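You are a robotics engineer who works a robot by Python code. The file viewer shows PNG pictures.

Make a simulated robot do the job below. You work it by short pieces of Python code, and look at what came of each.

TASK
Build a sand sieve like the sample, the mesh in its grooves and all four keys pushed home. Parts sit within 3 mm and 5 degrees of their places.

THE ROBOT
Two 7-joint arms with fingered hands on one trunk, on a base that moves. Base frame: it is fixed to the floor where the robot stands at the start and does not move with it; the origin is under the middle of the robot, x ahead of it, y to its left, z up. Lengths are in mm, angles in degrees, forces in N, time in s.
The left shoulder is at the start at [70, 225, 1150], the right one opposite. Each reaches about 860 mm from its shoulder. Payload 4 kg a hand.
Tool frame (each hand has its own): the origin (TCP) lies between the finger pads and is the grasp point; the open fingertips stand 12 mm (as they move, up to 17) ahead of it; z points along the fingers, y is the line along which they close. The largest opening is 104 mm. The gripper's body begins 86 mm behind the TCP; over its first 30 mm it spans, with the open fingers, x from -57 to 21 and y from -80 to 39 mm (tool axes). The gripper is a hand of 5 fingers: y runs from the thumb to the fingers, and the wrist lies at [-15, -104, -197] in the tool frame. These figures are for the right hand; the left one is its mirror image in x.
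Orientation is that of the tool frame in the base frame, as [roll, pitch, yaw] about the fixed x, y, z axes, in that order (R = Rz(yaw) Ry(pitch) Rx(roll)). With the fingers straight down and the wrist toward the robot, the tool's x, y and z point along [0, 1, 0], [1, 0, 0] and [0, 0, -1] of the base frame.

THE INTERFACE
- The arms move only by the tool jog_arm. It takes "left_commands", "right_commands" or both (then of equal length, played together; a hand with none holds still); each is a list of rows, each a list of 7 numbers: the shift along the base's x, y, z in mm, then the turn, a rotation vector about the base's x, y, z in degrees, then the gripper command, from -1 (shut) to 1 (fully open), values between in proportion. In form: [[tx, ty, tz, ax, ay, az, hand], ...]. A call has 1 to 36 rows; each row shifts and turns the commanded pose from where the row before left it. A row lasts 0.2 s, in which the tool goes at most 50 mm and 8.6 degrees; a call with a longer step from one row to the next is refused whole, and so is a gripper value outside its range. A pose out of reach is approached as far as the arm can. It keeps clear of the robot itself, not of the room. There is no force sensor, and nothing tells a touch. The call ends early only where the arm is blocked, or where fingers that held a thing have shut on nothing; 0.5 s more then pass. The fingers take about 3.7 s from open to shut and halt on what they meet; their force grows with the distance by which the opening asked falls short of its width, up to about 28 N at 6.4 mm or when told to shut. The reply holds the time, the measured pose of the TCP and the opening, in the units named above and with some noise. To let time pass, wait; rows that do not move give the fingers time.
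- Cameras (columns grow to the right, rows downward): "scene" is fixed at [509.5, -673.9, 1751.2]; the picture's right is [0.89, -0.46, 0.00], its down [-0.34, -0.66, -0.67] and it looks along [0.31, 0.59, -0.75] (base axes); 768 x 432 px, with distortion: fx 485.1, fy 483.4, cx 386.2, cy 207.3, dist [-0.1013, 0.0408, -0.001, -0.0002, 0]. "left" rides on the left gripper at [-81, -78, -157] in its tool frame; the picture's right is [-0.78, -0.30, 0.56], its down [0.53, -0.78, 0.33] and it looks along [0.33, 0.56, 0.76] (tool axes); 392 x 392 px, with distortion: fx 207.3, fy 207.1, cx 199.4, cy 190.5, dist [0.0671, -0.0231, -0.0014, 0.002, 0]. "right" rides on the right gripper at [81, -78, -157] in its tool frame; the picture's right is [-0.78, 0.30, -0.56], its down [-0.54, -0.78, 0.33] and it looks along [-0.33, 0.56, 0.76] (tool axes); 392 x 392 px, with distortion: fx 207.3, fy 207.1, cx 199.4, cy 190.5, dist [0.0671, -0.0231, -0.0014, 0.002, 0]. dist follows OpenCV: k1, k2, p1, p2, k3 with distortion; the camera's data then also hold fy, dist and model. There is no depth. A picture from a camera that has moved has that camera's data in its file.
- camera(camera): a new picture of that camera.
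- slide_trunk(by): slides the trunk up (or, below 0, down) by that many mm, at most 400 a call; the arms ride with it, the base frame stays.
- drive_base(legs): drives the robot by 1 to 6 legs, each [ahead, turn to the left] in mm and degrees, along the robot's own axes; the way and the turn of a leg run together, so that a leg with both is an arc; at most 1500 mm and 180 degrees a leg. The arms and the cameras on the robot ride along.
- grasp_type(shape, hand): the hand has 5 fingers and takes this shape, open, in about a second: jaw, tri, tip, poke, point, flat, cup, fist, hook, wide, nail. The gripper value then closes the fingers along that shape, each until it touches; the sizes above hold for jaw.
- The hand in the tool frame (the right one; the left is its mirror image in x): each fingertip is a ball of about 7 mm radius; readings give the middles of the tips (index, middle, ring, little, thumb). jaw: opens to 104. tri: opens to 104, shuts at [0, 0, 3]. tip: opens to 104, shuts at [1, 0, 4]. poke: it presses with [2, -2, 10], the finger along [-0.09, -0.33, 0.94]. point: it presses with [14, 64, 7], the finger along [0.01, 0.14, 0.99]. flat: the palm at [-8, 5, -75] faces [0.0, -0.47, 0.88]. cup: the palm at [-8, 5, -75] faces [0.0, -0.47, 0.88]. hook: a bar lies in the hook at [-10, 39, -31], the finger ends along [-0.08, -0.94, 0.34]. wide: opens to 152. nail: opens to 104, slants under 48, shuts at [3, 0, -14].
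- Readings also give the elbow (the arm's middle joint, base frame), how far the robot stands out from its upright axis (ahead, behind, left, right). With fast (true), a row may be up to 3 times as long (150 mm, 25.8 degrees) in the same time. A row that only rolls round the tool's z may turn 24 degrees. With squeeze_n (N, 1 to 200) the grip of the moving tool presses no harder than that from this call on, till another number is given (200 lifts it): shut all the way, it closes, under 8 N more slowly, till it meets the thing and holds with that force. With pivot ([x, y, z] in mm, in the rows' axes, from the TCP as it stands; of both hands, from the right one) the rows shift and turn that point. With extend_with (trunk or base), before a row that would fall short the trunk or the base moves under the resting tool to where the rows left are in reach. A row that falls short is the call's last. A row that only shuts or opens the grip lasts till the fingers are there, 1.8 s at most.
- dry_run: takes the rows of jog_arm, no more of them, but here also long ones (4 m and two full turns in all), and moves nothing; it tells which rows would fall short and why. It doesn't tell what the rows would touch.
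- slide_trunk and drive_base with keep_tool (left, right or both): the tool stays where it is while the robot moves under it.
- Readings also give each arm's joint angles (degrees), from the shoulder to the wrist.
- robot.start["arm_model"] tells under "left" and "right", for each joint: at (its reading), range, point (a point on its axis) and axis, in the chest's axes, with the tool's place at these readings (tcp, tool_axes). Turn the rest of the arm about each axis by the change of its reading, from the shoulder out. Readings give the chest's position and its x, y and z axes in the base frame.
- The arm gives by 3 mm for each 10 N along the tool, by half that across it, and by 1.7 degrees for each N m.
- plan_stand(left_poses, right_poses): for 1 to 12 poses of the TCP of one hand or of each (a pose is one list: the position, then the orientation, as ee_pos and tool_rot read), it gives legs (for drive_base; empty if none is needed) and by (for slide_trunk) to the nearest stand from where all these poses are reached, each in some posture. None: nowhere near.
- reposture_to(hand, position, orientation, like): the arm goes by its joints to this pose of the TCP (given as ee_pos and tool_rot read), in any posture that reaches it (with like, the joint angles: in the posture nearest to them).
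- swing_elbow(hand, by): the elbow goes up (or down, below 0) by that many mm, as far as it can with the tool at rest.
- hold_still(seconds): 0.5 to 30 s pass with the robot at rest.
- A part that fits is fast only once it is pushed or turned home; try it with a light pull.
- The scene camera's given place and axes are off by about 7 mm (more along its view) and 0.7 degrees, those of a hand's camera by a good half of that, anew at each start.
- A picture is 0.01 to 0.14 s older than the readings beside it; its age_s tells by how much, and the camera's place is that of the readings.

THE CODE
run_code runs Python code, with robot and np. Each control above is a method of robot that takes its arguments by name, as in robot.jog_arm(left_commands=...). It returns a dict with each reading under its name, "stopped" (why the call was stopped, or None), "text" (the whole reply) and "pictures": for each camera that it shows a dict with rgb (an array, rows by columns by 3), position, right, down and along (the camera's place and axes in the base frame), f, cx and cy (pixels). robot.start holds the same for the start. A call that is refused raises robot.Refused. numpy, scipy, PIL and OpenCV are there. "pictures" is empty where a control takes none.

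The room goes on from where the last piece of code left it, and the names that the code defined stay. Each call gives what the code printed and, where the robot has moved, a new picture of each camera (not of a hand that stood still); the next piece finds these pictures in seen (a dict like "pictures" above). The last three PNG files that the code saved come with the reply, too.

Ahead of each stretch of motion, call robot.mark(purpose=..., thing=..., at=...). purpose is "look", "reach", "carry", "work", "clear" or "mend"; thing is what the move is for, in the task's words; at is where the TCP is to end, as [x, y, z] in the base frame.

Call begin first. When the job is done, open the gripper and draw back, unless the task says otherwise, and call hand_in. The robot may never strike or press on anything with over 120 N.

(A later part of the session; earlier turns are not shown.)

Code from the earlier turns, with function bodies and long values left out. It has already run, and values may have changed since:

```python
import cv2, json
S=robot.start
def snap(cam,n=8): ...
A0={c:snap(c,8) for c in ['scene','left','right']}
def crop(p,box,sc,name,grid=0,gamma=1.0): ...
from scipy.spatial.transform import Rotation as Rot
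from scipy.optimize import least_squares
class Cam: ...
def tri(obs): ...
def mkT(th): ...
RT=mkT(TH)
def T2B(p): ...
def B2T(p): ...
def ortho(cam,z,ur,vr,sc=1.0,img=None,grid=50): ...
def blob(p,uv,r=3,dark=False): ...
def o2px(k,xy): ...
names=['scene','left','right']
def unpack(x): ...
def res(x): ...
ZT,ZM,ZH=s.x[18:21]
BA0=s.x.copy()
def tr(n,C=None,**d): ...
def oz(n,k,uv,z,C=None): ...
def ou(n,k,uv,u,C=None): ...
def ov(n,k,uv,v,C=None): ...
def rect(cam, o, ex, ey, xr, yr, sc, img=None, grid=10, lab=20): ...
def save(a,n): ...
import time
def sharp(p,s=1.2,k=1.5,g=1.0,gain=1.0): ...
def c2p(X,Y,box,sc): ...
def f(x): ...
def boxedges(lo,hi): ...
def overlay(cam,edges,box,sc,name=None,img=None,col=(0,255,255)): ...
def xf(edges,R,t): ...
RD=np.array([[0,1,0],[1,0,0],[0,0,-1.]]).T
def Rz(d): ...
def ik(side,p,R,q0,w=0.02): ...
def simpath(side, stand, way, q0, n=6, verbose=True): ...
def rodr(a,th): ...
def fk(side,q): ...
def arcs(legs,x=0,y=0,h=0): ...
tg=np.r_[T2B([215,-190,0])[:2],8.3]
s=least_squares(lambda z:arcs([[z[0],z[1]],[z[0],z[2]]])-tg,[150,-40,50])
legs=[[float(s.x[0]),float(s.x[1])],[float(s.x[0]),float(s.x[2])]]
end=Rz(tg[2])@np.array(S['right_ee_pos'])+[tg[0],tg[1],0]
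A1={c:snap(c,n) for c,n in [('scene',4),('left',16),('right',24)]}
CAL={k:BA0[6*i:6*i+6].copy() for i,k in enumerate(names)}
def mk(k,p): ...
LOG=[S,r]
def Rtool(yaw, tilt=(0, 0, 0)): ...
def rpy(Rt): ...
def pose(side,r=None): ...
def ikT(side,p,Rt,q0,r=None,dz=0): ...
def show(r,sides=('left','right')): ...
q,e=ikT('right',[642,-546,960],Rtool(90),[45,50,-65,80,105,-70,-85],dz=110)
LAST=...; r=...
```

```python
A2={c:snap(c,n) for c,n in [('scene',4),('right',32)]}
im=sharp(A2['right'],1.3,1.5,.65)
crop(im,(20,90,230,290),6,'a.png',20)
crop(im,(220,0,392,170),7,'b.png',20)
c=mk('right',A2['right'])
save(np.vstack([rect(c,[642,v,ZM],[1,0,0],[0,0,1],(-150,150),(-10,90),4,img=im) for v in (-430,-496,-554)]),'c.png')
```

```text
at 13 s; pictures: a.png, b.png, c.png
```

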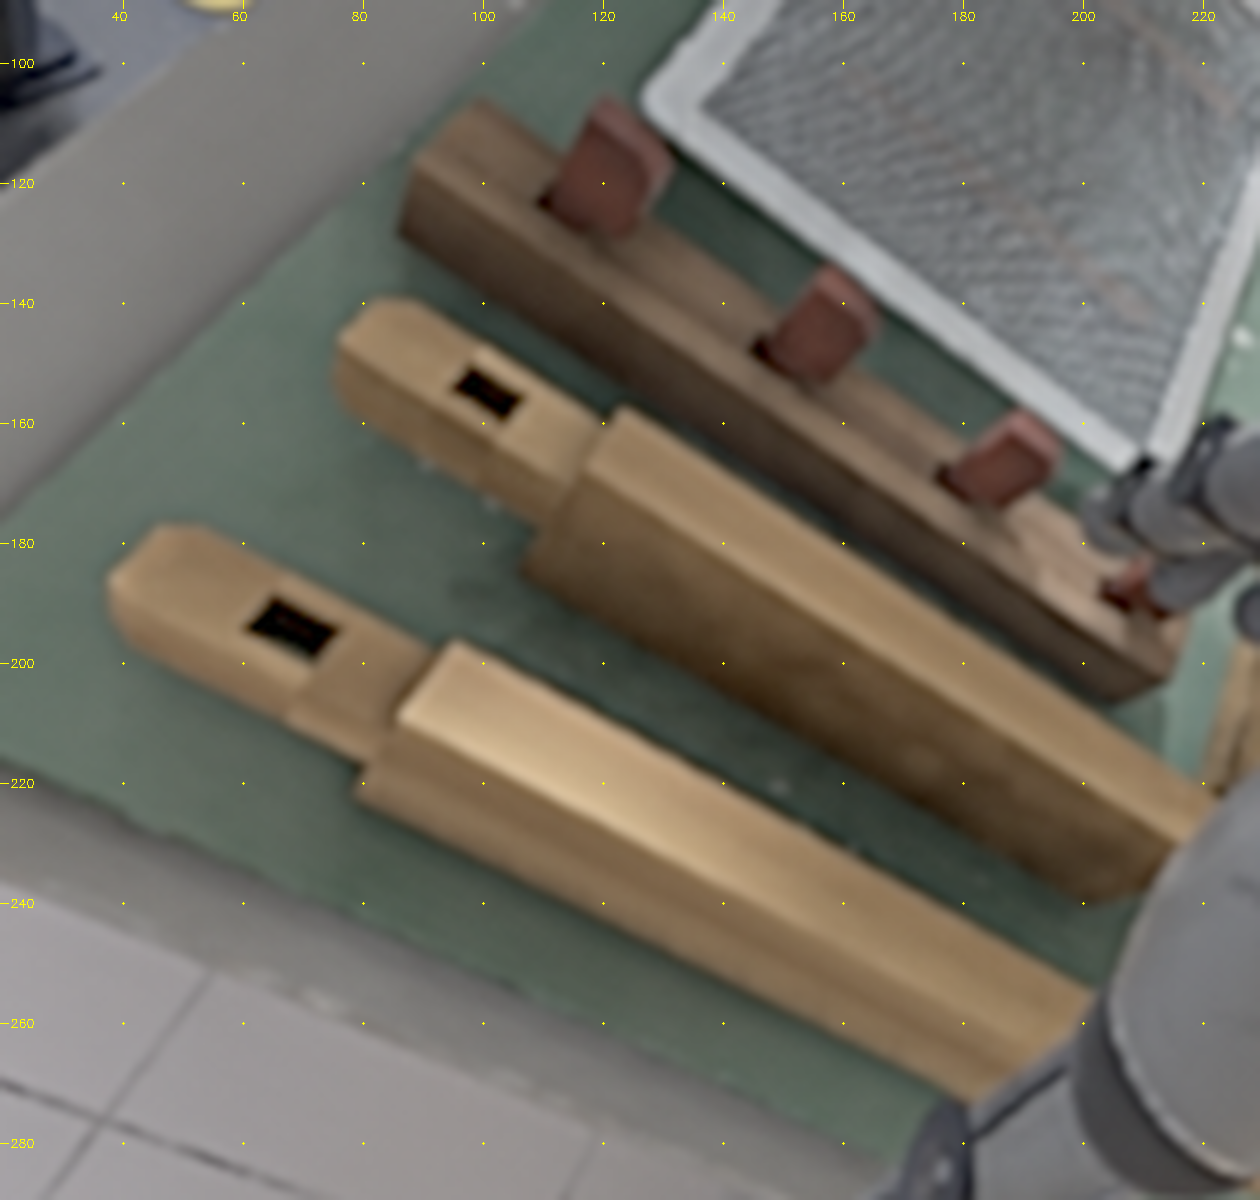

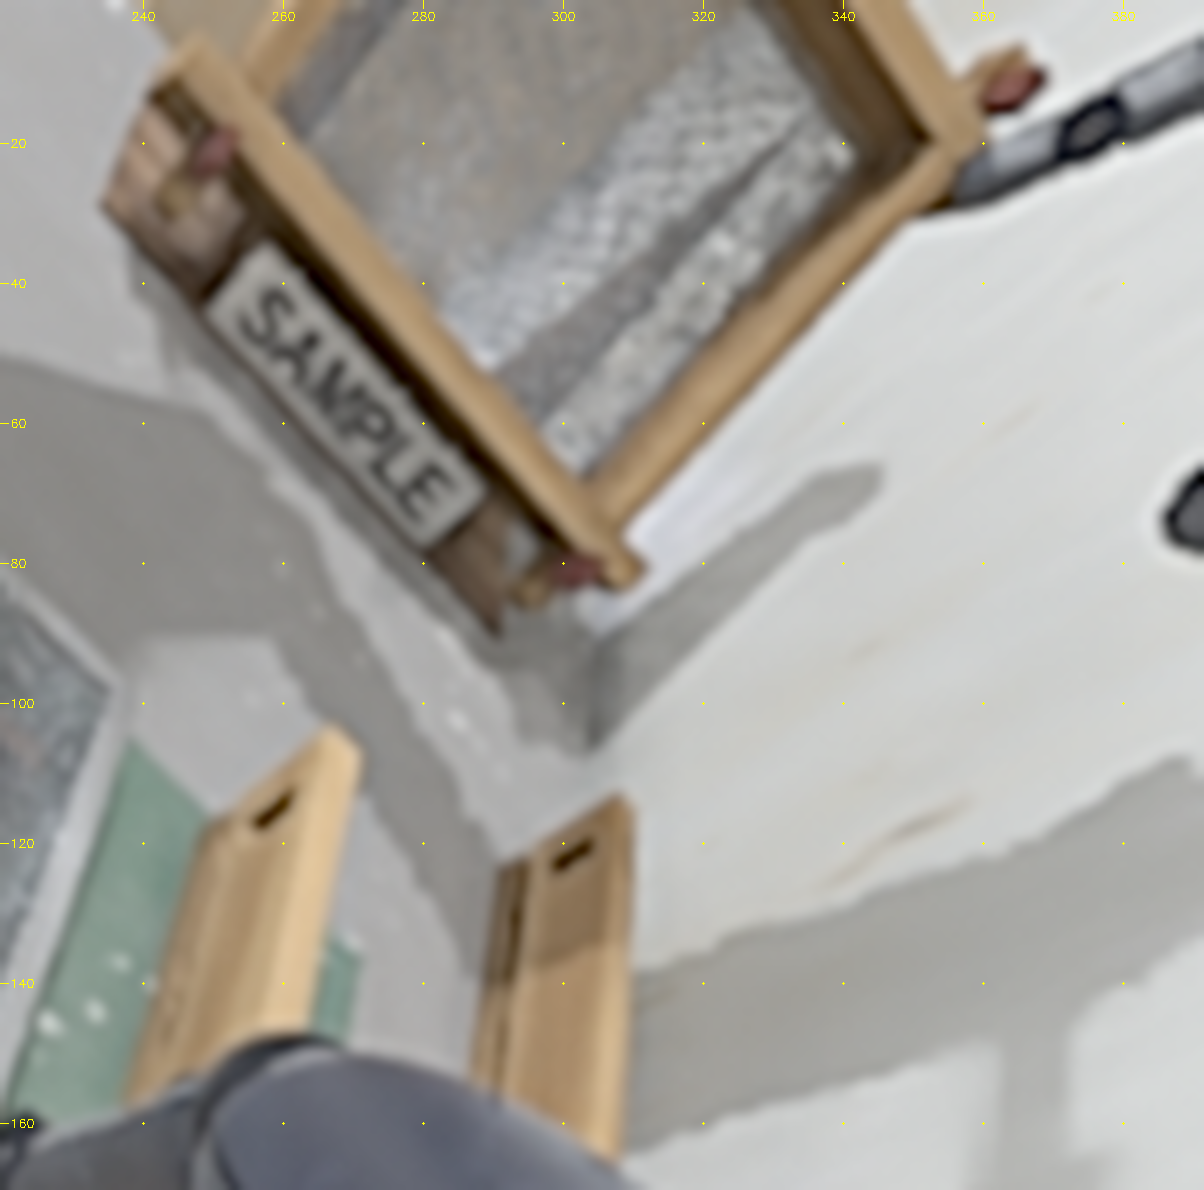

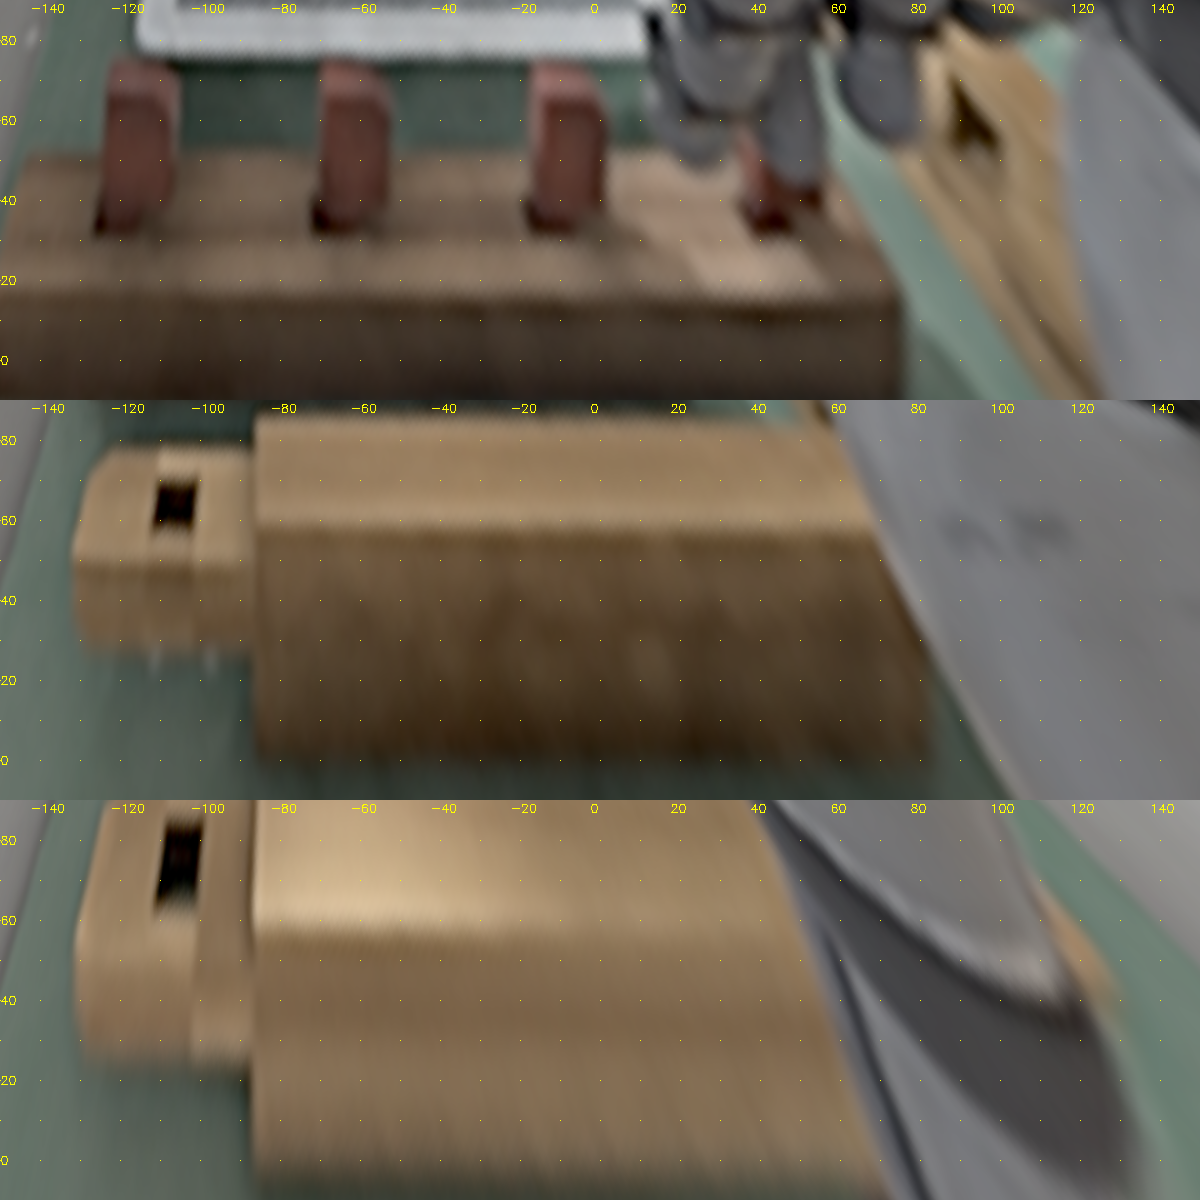

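```python
rows=[]
for p in (A0['right'],A1['right']):
    c=mk('right',p); im=sharp(p,1.2,2.5,.7)
    for v in (-480,-538):
        if p is A1['right'] and v==-480: continue
        rows.append(rect(c,[642,v,ZM],[1,0,0],[0,0,1],(-150,150),(-20,80),3,img=im))
save(np.vstack(rows),'a.png')
crop(sharp(A0['right'],1.2,3,.7,1.2),(138,160,198,220),18,'b.png')
crop(sharp(A1['right'],1.2,2,.7,1.2),(80,220,130,290),16,'c.png')
```

```text
at 13 s; pictures: a.png, b.png, c.png
```

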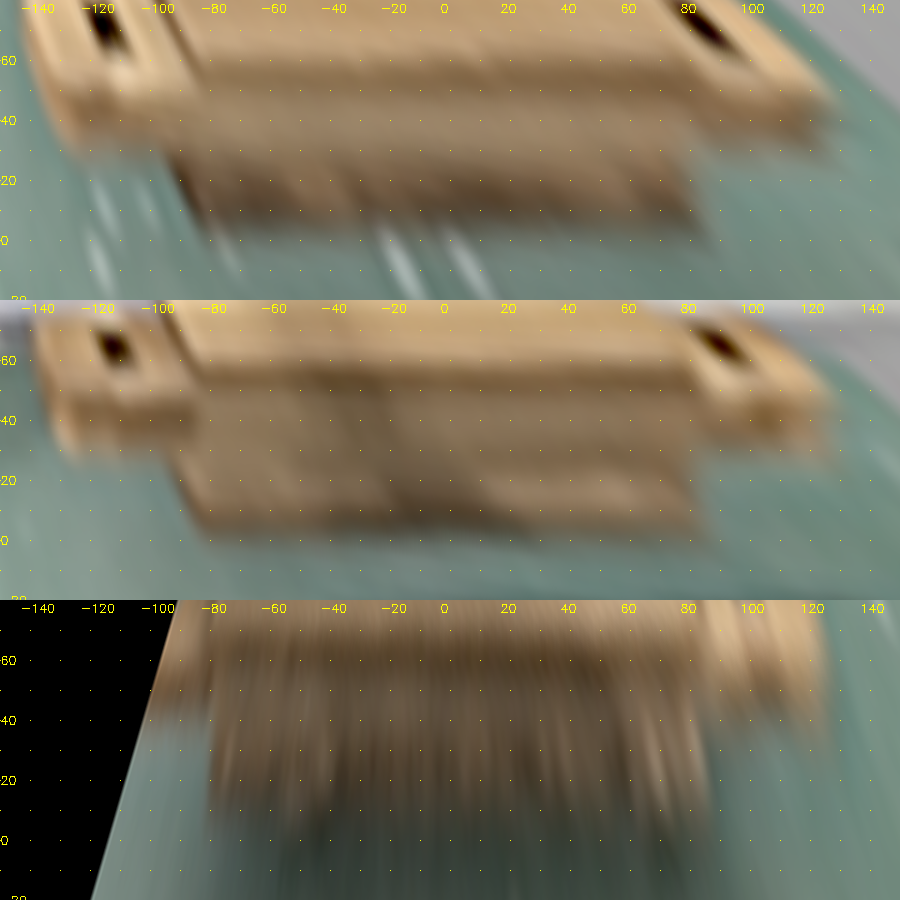

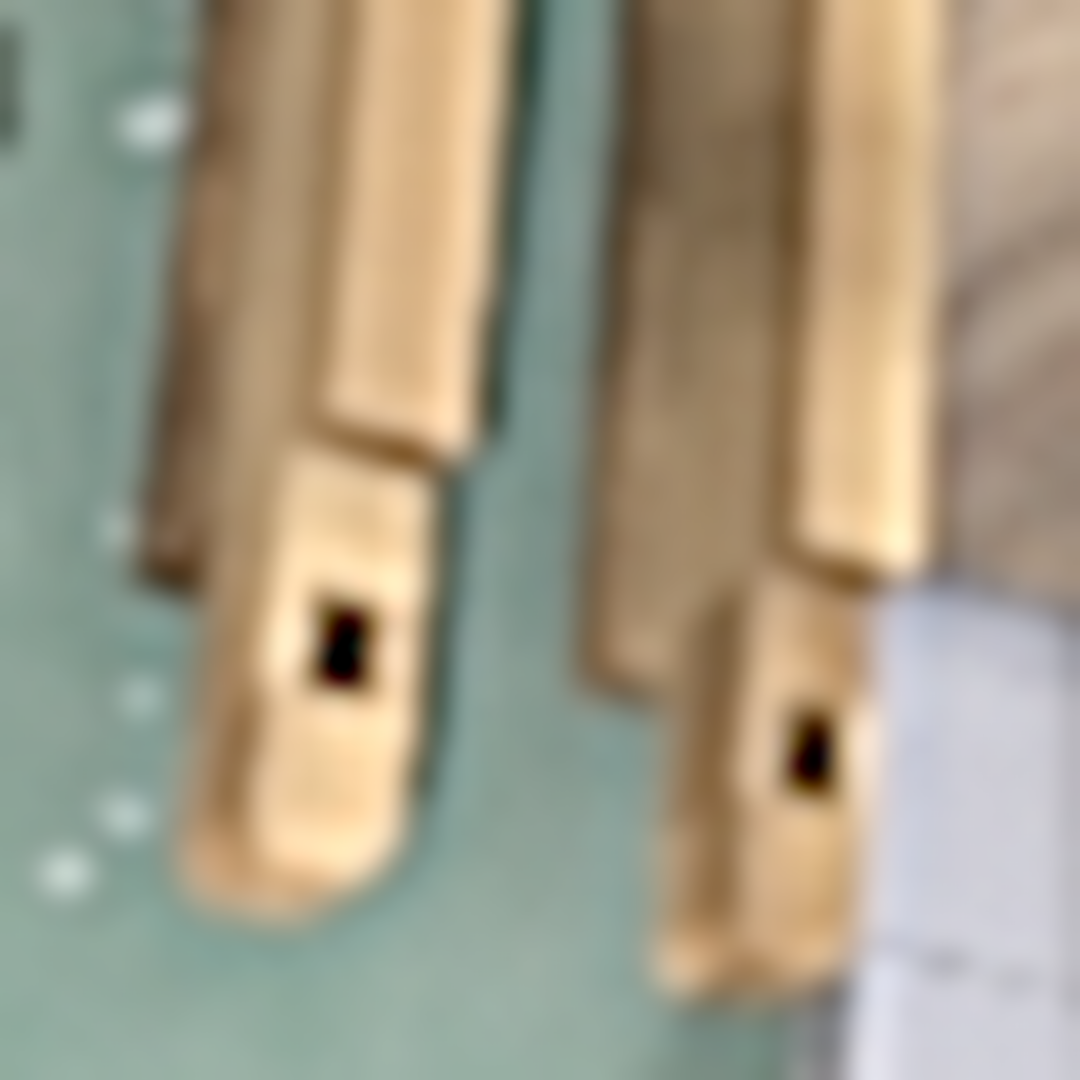

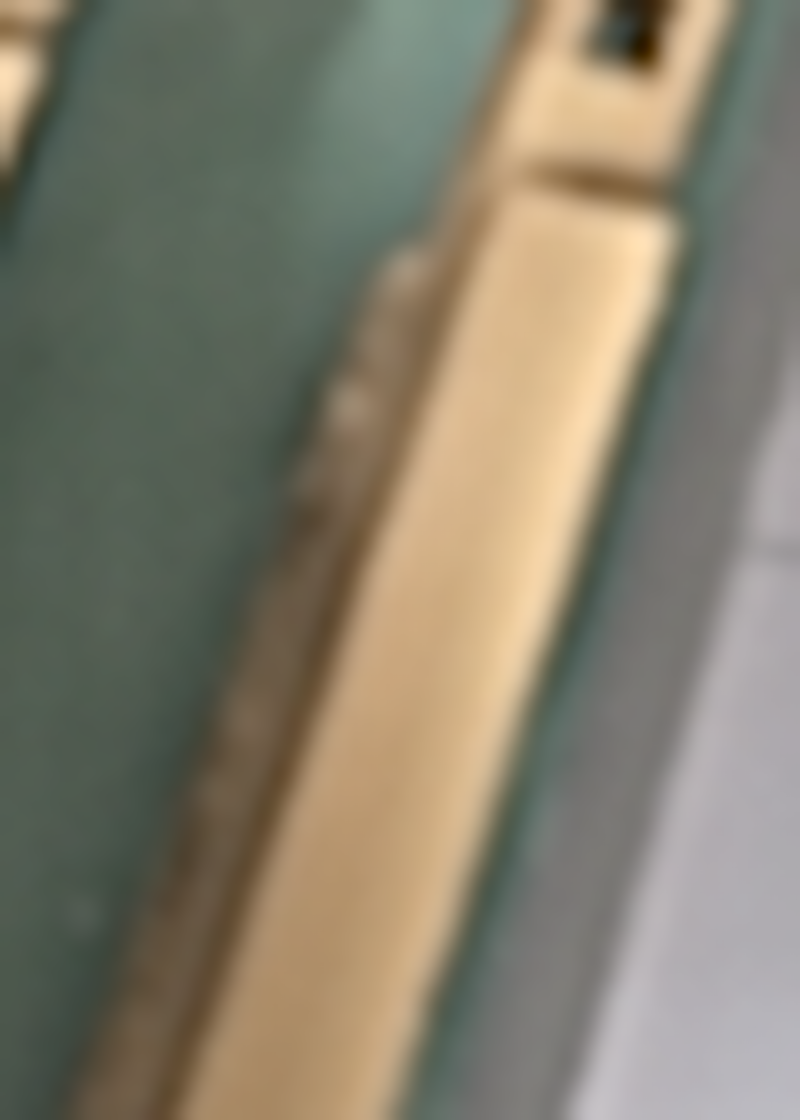

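```python
from scipy import ndimage as ndi
VIEWS={}
def addview(name,k,p):
    VIEWS[name]=dict(k=k,p=p,d=np.zeros(6)); VIEWS[name]['sp']=detect(p,k); return VIEWS[name]
def vcam(name,cal=None,d=None):
    v=VIEWS[name]; c=(CAL[v['k']] if cal is None else cal)+(v['d'] if d is None else d); return Cam(v['p'],c[:3],c[3:])
HM=np.zeros((392,392),np.uint8)
cv2.fillPoly(HM,[np.array([(195,160),(255,142),(300,155),(392,215),(392,392),(335,392),(330,350),(278,275),(215,297),(165,320),(152,298),(200,248),(190,200)])],1)
HMASK={'right':HM,'left':np.roll(HM[:,::-1],7,1)|HM[:,::-1]}
def detect(p,k):
    f=p['f32']; g=f.mean(2); d=ndi.gaussian_filter(g,0.9)-ndi.gaussian_filter(g,2.2)
    mx=(d==ndi.maximum_filter(d,5))&(d>1.5); out=[]
    for y,x in zip(*np.nonzero(mx)):
        r=4
        if x<r+1 or y<r+1 or x>=g.shape[1]-r-1 or y>=g.shape[0]-r-1: continue
        if k!='scene' and HMASK[k][y,x]: continue
        w=g[y-r:y+r+1,x-r:x+r+1]; ring=np.r_[w[0],w[-1],w[1:-1,0],w[1:-1,-1]]; amp=g[y,x]-np.median(ring)
        if amp<5 or ring.std()>0.16*amp: continue
        c=f[y-r:y+r+1,x-r:x+r+1].mean((0,1))
        if c[0]>c[2]*1.15: continue
        b=blob(p,(x,y),3)
        if b is None or np.hypot(*(b[0]-[x,y]))>1.2 or b[2]>2.5: continue
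        out.append((b[0],amp))
    return out
for n,A in (('0',A0),('1',A1),('2',A2)):
    for k in A: addview(k[0]+n,k,A[k])
MAT=[484,846,-571,-115]
def spk_world(name):
    c=vcam(name); o=[]
    for uv,amp in VIEWS[name]['sp']:
        if c.ray(uv)[2]>-0.25: continue
        X=B2T(c.onz(uv,ZM)); kind='m'
        if not(MAT[0]<X[0]<MAT[1] and MAT[2]<X[1]<MAT[3]):
            X=B2T(c.onz(uv,ZT)); kind='t'
            if not(437<X[0]<985 and -590<X[1]<200): continue
        else:
            Y=B2T(c.onz(uv,ZM+20))
            if 515<Y[0]<702 and -382<Y[1]<-127: continue
        o.append((X,kind,uv,amp))
    return o
def tracks(tol=4.5):
    tr_=[]
    for n in VIEWS:
        for X,kind,uv,amp in spk_world(n):
            best=None;bd=tol
            for t in tr_:
                d=np.linalg.norm(t['X'][:2]-X[:2])
                if d<bd and n not in t['o'] and t['kind']==kind: best=t;bd=d
            if best is None: tr_.append(dict(X=X,kind=kind,o={n:uv}))
            else:
                if VIEWS[n]['k']=='scene' and any(VIEWS[m]['k']=='scene' for m in best['o']): continue
                m=len(best['o']); best['X']=(best['X']*m+X)/(m+1); best['o'][n]=uv
    return [t for t in tr_ if len(t['o'])>1]
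TR=tracks()
for n in VIEWS: print(n,len(VIEWS[n]['sp']),sum(n in t['o'] for t in TR))
for t in TR: print(t['kind'],t['X'][:2],{n:np.round(B2T(vcam(n).onz(uv,t['X'][2]))[:2]-t['X'][:2],1).tolist() for n,uv in t['o'].items()})
```

```text
s0 20 9
l0 14 7
r0 4 2
s1 32 5
l1 21 7
r1 3 2
s2 28 1
r2 5 2
t [818.3  84.3] {'s0': [0.1, 0.8], 'l0': [-0.1, -0.8]}
t [787.   85.2] {'s0': [-0.4, 0.8], 'l0': [-0.5, 0.2], 'l1': [1.0, -1.1]}
t [762.   86.7] {'s0': [-0.4, 1.1], 'l0': [-0.6, 0.1], 'l1': [1.0, -1.2]}
t [556.5  18.3] {'s0': [0.3, 0.1], 'l0': [-0.3, -0.1]}
m [ 731.6 -250.2] {'s0': [0.1, 0.3], 'l0': [-0.1, -0.2], 'r0': [0.0, -0.1]}
t [ 888.3 -494.8] {'s0': [-1.0, 0.5], 'r1': [1.0, -0.5]}
m [ 817.1 -551.7] {'s0': [0.4, 0.9], 'r1': [1.4, -0.5], 'r2': [-1.8, -0.4]}
t [ 458.8 -305.8] {'s0': [1.5, -0.4], 'r2': [-1.5, 0.4]}
t [ 455.6 -567. ] {'s0': [-0.3, -0.3], 'r0': [0.3, 0.3]}
t [746.2 101.5] {'l0': [-0.5, 0.3], 's1': [-0.3, 0.9], 'l1': [0.8, -1.2]}
t [529.9  42.2] {'l0': [0.1, 0.2], 's2': [-0.1, -0.2]}
t [850.8 -46. ] {'s1': [-0.8, 1.2], 'l1': [0.8, -1.2]}
t [735.4  40.2] {'s1': [-0.9, 0.7], 'l1': [0.9, -0.7]}
t [834.9 -74. ] {'s1': [-0.8, 0.8], 'l1': [0.8, -0.8]}
t [766.2 -13.7] {'s1': [-1.1, 0.4], 'l1': [1.1, -0.4]}
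at 13 s; pictures: none, as the robot has not moved
```

```python
PR=dict(ZT=ZT,ZM=ZM,sL=159,sT=16,sH=60,mc=127,mw=17,mz0=28,mz1=51,eL=85,eT=16,eH=60,tz0=29,tz1=50,tL=130,tT=16,h0=100.5,h1=110.5,hw=7,
 meshU=90.5,meshV=124.5,rim=11.5,meshZ=20.5,meshT=4,
 A_u=758,A_v=-289,A_a=-0.3,B_u=926.5,B_v=-123,B_a=-2.0,E1_u=641.3,E1_v=-488.2,E1_a=-.1,E2_u=641.5,E2_v=-546.1,E2_a=-.1,M_u=608.5,M_v=-254.5,M_a=-.2,
 mat_u=665,mat_v=-343,mat_a=-.2,matU=181,matV=228,R_u=609,R_v=-426,R_a=-.2,rU=110,rV=14,rH=30)
for n in ('A','B','E1','E2','M'):
    PR[n+'_z']=0;PR[n+'_rx']=0;PR[n+'_ry']=0
BASEZ=dict(A='ZM',B='ZT',E1='ZM',E2='ZM',M='ZM',mat='ZM',R='ZM')
def quad(pts_): 
    pts_=[np.array(p,float) for p in pts_]; return [(pts_[i],pts_[(i+1)%4]) for i in range(4)]
def local(n,P):
    # returns edges, occluder boxes in part frame (x=u,y=v)
    if n in 'AB':
        t=P['sT']/2; bx=[([-t,-P['sL'],0],[t,P['sL'],P['sH']])]; e=boxedges(*bx[0])
        for sx in(-1,1):
            for sy in(-1,1):
                a,b=sy*P['mc']-P['mw']/2,sy*P['mc']+P['mw']/2
                e+=quad([(sx*t,a,P['mz0']),(sx*t,b,P['mz0']),(sx*t,b,P['mz1']),(sx*t,a,P['mz1'])])
    elif n[0]=='E':
        t=P['eT']/2; tt=P['tT']/2; bx=[([-P['eL'],-t,0],[P['eL'],t,P['eH']]),([-P['tL'],-tt,P['tz0']],[P['tL'],tt,P['tz1']])]; e=boxedges(*bx[0])
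        for sx in(-1,1):
            for y in(-tt,tt):
                for z in(P['tz0'],P['tz1']): e.append((np.array([sx*P['eL'],y,z]),np.array([sx*(P['tL']-7),y,z])))
            w=P['hw']/2; z=P['tz1']
            e+=quad([(sx*P['h0'],-w,z),(sx*P['h1'],-w,z),(sx*P['h1'],w,z),(sx*P['h0'],w,z)])
    elif n=='M':
        a,b,z=P['meshU'],P['meshV'],P['meshZ']; bx=[([-a,-b,z-P['meshT']],[a,b,z])]; zc=z-P['meshT']/2
        e=quad([(-a,-b,zc),(a,-b,zc),(a,b,zc),(-a,b,zc)]); bx=[([-a+2,-b+2,z-P['meshT']],[a-2,b-2,z])]
        a-=P['rim'];b-=P['rim']; e+=quad([(-a,-b,z),(a,-b,z),(a,b,z),(-a,b,z)])
    elif n=='mat':
        a,b=P['matU'],P['matV']; bx=[([-a,-b,P['ZT']-P['ZM']],[a,b,0])]; e=boxedges(*bx[0])
    elif n=='R':
        bx=[([-P['rU'],-P['rV'],0],[P['rU'],P['rV'],P['rH']])]; e=boxedges(*bx[0])
        for ku in KEYS_IN: bx.append(([ku-12,-7,30],[ku+12,7,68]))
    return e,bx
KEYS_IN=[-80,-26,28,83]
def ppose(n,P):
    R=Rz(P[n+'_a'])
    if n+'_rx' in P: R=Rot.from_rotvec(np.radians([P[n+'_rx'],P[n+'_ry'],0])).as_matrix()@R
    return R,np.array([P[n+'_u'],P[n+'_v'],P[BASEZ[n]]+P.get(n+'_z',0)])
def wedges(n,P):
    R,t=ppose(n,P); e,_=local(n,P); return np.array(e)@R.T+t
PARTS=['A','B','E1','E2','M','mat','R']
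def visible(X,cpos,P,parts):
    ok=np.ones(len(X),bool)
    for n in parts:
        R,t=ppose(n,P); o=(X-t)@R; c=(cpos-t)@R; d=c-o; d[np.abs(d)<1e-9]=1e-9
        for lo,hi in local(n,P)[1]:
            t1=(np.array(lo)+.05-o)/d; t2=(np.array(hi)-.05-o)/d
            tn=np.minimum(t1,t2).max(1); tf=np.maximum(t1,t2).min(1); ok&=~((tf>tn)&(tf>0)&(tn<1))
    return ok
def samples(vn,P,parts,step=2.5,occl=None):
    c=vcam(vn); cp=B2T(c.t); H,W=c.p['rgb'].shape[:2]; out=[]
    for pi,n in enumerate(parts):
        E=wedges(n,P)
        for i,(a,b) in enumerate(E):
            dist=np.linalg.norm((a+b)/2-cp); L=np.linalg.norm(b-a)*c.K[0,0]/dist; m=max(2,int(L/0.8))
            ts=(np.arange(m)+.5)/m; out.append(np.c_[np.full(m,pi),np.full(m,i),ts,a+ts[:,None]*(b-a),np.tile((b-a)/np.linalg.norm(b-a),(m,1)),np.arange(m)])
    o=np.vstack(out); X=T2B(o[:,3:6]); cc=(X-c.t)@c.R
    ok=(cc[:,2]>10)&(np.hypot(cc[:,0],cc[:,1])<1.4*cc[:,2]); o=o[ok]
    uv=c.proj(T2B(o[:,3:6])); ok=(uv[:,0]>4)&(uv[:,1]>4)&(uv[:,0]<W-5)&(uv[:,1]<H-5); o=o[ok]; uv=uv[ok]
    ok=visible(o[:,3:6],cp,P,occl or parts); o=o[ok]; uv=uv[ok]
    mask=VIEWS[vn].get('mask',HMASK.get(VIEWS[vn]['k']))
    if mask is not None:
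        ok=mask[uv[:,1].round().astype(int),uv[:,0].round().astype(int)]==0; o=o[ok]; uv=uv[ok]
    tg=c.proj(T2B(o[:,3:6]+.5*o[:,6:9]))-uv; tg/=np.linalg.norm(tg,axis=1)[:,None]; nr=np.c_[-tg[:,1],tg[:,0]]
    return o,uv,nr
from scipy.spatial import cKDTree
def measure(vn,P,parts,rng=2.5,sep=3.0,thr=3.0,every=3):
    o,uv,nr=samples(vn,P,parts); eid=o[:,0]*1000+o[:,1]; tree=cKDTree(uv); keep=np.ones(len(o),bool)
    for i,j in tree.query_pairs(sep):
        if eid[i]!=eid[j] and (abs(nr[i]@nr[j])>.8 or np.linalg.norm(uv[i]-uv[j])<sep*.6): keep[i]=keep[j]=False
    cnt={e:(eid[keep]==e).sum() for e in np.unique(eid)}
    keep&=np.array([(k%every==0) or cnt[e]<10 for k,e in zip(o[:,9],eid)],bool)
    o,uv,nr=o[keep],uv[keep],nr[keep]
    f=VIEWS[vn]['p']['f32']; ss=np.arange(-rng-.5,rng+.51,.1); tg=np.c_[nr[:,1],-nr[:,0]]
    if 'spl' not in VIEWS[vn]: VIEWS[vn]['spl']=[ndi.spline_filter(f[...,ch]) for ch in range(3)]
    prof=0
    for w in(-1,0,1):
        q=uv[:,None,:]+ss[None,:,None]*nr[:,None,:]+w*tg[:,None,:]
        prof=prof+np.stack([ndi.map_coordinates(VIEWS[vn]['spl'][ch],[q[...,1],q[...,0]],order=3,prefilter=False,mode='nearest') for ch in range(3)],-1)/3
    g=np.linalg.norm(prof[:,10:]-prof[:,:-10],axis=2)/1.73; s2=ss[5:-5]
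    j=g.argmax(1); gm=g.max(1); ok=(j>0)&(j<len(s2)-1)&(gm>thr)
    return dict(vn=vn,parts=parts,o=o[ok],uv=(uv+s2[j][:,None]*nr)[ok],nr=nr[ok],g=gm[ok],off=s2[j][ok])
def fit(views,free,cal=(),vd=True,tr_=(),P=None,rng=2.5,iters=2,prior={},verbose=True,sig=.5,use=None,vsig=(.06,.4),sep=3.0):
    P=PR if P is None else P
    for it in range(iters):
        Ms=[measure(vn,P,parts,rng if it==0 else min(rng,1.5),sep) for vn,parts in views.items()]
        if use is not None:
            for m in Ms:
                ok=np.array([m['parts'][int(i)] in use for i in m['o'][:,0]],bool)
                for kk in('o','uv','nr','g','off'): m[kk]=m[kk][ok]
        for m in Ms:
            eid=m['o'][:,0]*1000+m['o'][:,1]; _,inv,cn=np.unique(eid,return_inverse=True,return_counts=True)
            m['w']=np.minimum(m['g']/10,1)/sig/np.sqrt(1+cn[inv]/6.)
        hv=[vn for vn in views if VIEWS[vn]['k']!='scene'] if vd is True else list(vd or [])
        allp=sorted({n for m in Ms for n in m['parts']})
        x0=np.r_[[P[k] for k in free],np.concatenate([CAL[k] for k in cal]+[VIEWS[v]['d'] for v in hv]+[[]])]
        if it==0: xi=x0.copy()
        def unp(x):
            Q=dict(P); Q.update(zip(free,x)); i=len(free); cl=dict(CAL); dd={}
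            for k in cal: cl[k]=x[i:i+6]; i+=6
            for v in hv: dd[v]=x[i:i+6]; i+=6
            return Q,cl,dd
        cache={}
        def rs(x):
            Q,cl,dd=unp(x); key=tuple(x[:len(free)])
            if key not in cache:
                if len(cache)>200: cache.clear()
                cache[key]={n:wedges(n,Q) for n in allp}
            W=cache[key]; r=[]; cams={}
            def gc(vn):
                if vn not in cams: cams[vn]=vcam(vn,cl[VIEWS[vn]['k']],dd.get(vn))
                return cams[vn]
            for m in Ms:
                o=m['o']; X=np.zeros((len(o),3))
                if len(o)==0: continue
                for pi,n in enumerate(m['parts']):
                    k=o[:,0]==pi; E=W[n][o[k,1].astype(int)]; X[k]=E[:,0]+o[k,2:3]*(E[:,1]-E[:,0])
                e=((gc(m['vn']).proj(T2B(X))-m['uv'])*m['nr']).sum(1); m['e']=e
                r.append(e/(1+(e/.5)**2)**.4*m['w'])
            for t in tr_:
                z=Q['ZT'] if t['kind']=='t' else Q['ZM']; X=np.mean([gc(n).onz(uv,z) for n,uv in t['o'].items()],0)
                for n,uv in t['o'].items(): e=gc(n).proj(X)-uv; r.append(e/(1+(e/.6)**2)**.4/.25)
            for k in cal: r.append(cl[k]/(np.array([.45,.45,.45,4.5,4.5,7]) if k=='scene' else np.array([.28,.28,.28,2.6,2.6,3.5])))
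            for v in hv: r.append(dd[v]/np.repeat(vsig,3))
            r.append(np.array([(x[i]-(prior[k][0] if k in prior else xi[i]))/(prior[k][1] if k in prior else 5) for i,k in enumerate(free)]))
            return np.concatenate(r)
        s=least_squares(rs,x0,max_nfev=10,diff_step=None,x_scale=1.0); rs(s.x)
        Q,cl,dd=unp(s.x); P.update(Q)
        for k in cal: CAL[k]=cl[k].copy()
        for v in hv: VIEWS[v]['d']=dd[v].copy()
    sd=np.sqrt(np.diag(np.linalg.inv(s.jac.T@s.jac)))
    if verbose:
        print(', '.join('%s %.2f(%.2f)'%(k,P[k],sd[i]) for i,k in enumerate(free)))
        for j,k in enumerate(cal): print(k,np.round(CAL[k],2).tolist(),np.round(sd[len(free)+6*j:][:6],2).tolist())
        for m in Ms: print(m['vn'],len(m['o']),'med|e| %.2f'%np.median(np.abs(m.get('e',[0]))),np.round(VIEWS[m['vn']]['d'],2).tolist())
    return Ms
def drawfit(vn,box,sc,name=None,P=None,parts=None,img=None,M=None):
    P=PR if P is None else P; p=VIEWS[vn]['p']
    a=(sharp(p,1.2,1 if VIEWS[vn]['k']!='scene' else 0,.7) if img is None else img)[box[1]:box[3],box[0]:box[2]]
    a=np.ascontiguousarray(cv2.resize(a,None,fx=sc,fy=sc,interpolation=cv2.INTER_CUBIC))
    o,uv,nr=samples(vn,P,parts or PARTS)
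    for q in (uv-box[:2]+.5)*sc-.5: cv2.circle(a,tuple(np.round(q*16).astype(int).tolist()),8,(0,255,255),-1,cv2.LINE_AA,4)
    if name: save(a,name)
    return a
def polymask(polys,shape=(432,768)):
    m=np.zeros(shape,np.uint8)
    for p in polys: cv2.fillPoly(m,[np.array(p,np.int32)],1)
    return m
VIEWS['s0']['mask']=polymask([[(160,240),(240,252),(310,260),(345,280),(348,320),(260,335),(160,330)]])
VIEWS['s2']['mask']=polymask([[(384,255),(430,245),(520,235),(520,300),(470,432),(390,432),(432,320),(425,290),(385,288)]])
VIEWS['s1']['mask']=polymask([[(383,158),(412,158),(520,215),(520,250),(462,250),(462,432),(392,432),(398,200)]])
V0={v:PARTS for v in ['s0','s2','l0','r0','l1','r1','r2']}
FREE0=[k for k in PR if not k.endswith(('_z','_rx','_ry')) and k!='meshT']
t0=time.time(); Ms=fit(V0,FREE0,cal=names,tr_=TR,iters=3); print(time.time()-t0)
drawfit('r2',(0,30,330,330),4,'a.png'); drawfit('s2',(230,115,500,400),5,'b.png'); drawfit('r0',(0,0,210,250),5,'c.png')
```

```text
ZT 818.98(1.90), ZM 828.08(1.87), sL 159.78(0.35), sT 16.26(0.22), sH 58.99(0.34), mc 127.97(0.30), mw 16.68(0.30), mz0 28.28(0.54), mz1 49.58(0.77), eL 84.70(0.21), eT 16.42(0.18), eH 59.11(0.46), tz0 28.50(0.80), tz1 49.55(0.50), tL 130.00(5.00), tT 16.67(0.22), h0 100.63(0.33), h1 111.52(0.34), hw 7.44(0.30), meshU 90.54(0.25), meshV 125.55(0.32), rim 12.38(0.21), meshZ 21.89(0.43), A_u 757.68(0.62), A_v -291.15(0.60), A_a -0.21(0.12), B_u 927.10(1.01), B_v -124.14(0.92), B_a -2.14(0.13), E1_u 641.42(0.43), E1_v -490.68(0.43), E1_a -0.27(0.12), E2_u 641.08(0.44), E2_v -548.72(0.44), E2_a -0.17(0.12), M_u 607.12(0.60), M_v -255.70(0.59), M_a -0.26(0.15), mat_u 663.17(0.67), mat_v -343.67(0.80), mat_a -0.37(0.18), matU 181.16(0.51), matV 227.21(0.71), R_u 603.82(0.53), R_v -427.33(0.54), R_a -0.24(0.19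), rU 110.06(0.36), rV 13.53(0.26), rH 28.82(0.60)
scene [-0.8, 0.21, -0.14, -1.95, -6.0, -4.26] [0.09, 0.1, 0.09, 1.79, 2.0, 2.03]
left [-0.21, 0.15, -0.21, -2.61, 2.62, -2.47] [0.11, 0.15, 0.1, 1.54, 1.23, 1.58]
right [-0.29, 0.49, 0.16, 0.21, 2.22, 3.82] [0.09, 0.08, 0.09, 1.08, 0.84, 1.42]
s0 1018 med|e| 0.10 [0.0, 0.0, 0.0, 0.0, 0.0, 0.0]
s2 929 med|e| 0.10 [0.0, 0.0, 0.0, 0.0, 0.0, 0.0]
l0 451 med|e| 0.20 [0.02, -0.0, -0.03, -0.04, -0.11, 0.11]
r0 630 med|e| 0.11 [0.04, 0.03, 0.01, 0.23, -0.16, -0.12]
l1 282 med|e| 0.19 [-0.03, 0.01, 0.02, -0.02, 0.17, -0.14]
r1 289 med|e| 0.11 [-0.03, 0.0, 0.03, -0.06, 0.02, -0.14]
r2 859 med|e| 0.10 [-0.02, -0.01, -0.03, -0.17, 0.19, 0.31]
10.282245397567749
at 13 s; pictures: a.png, b.png, c.png
```

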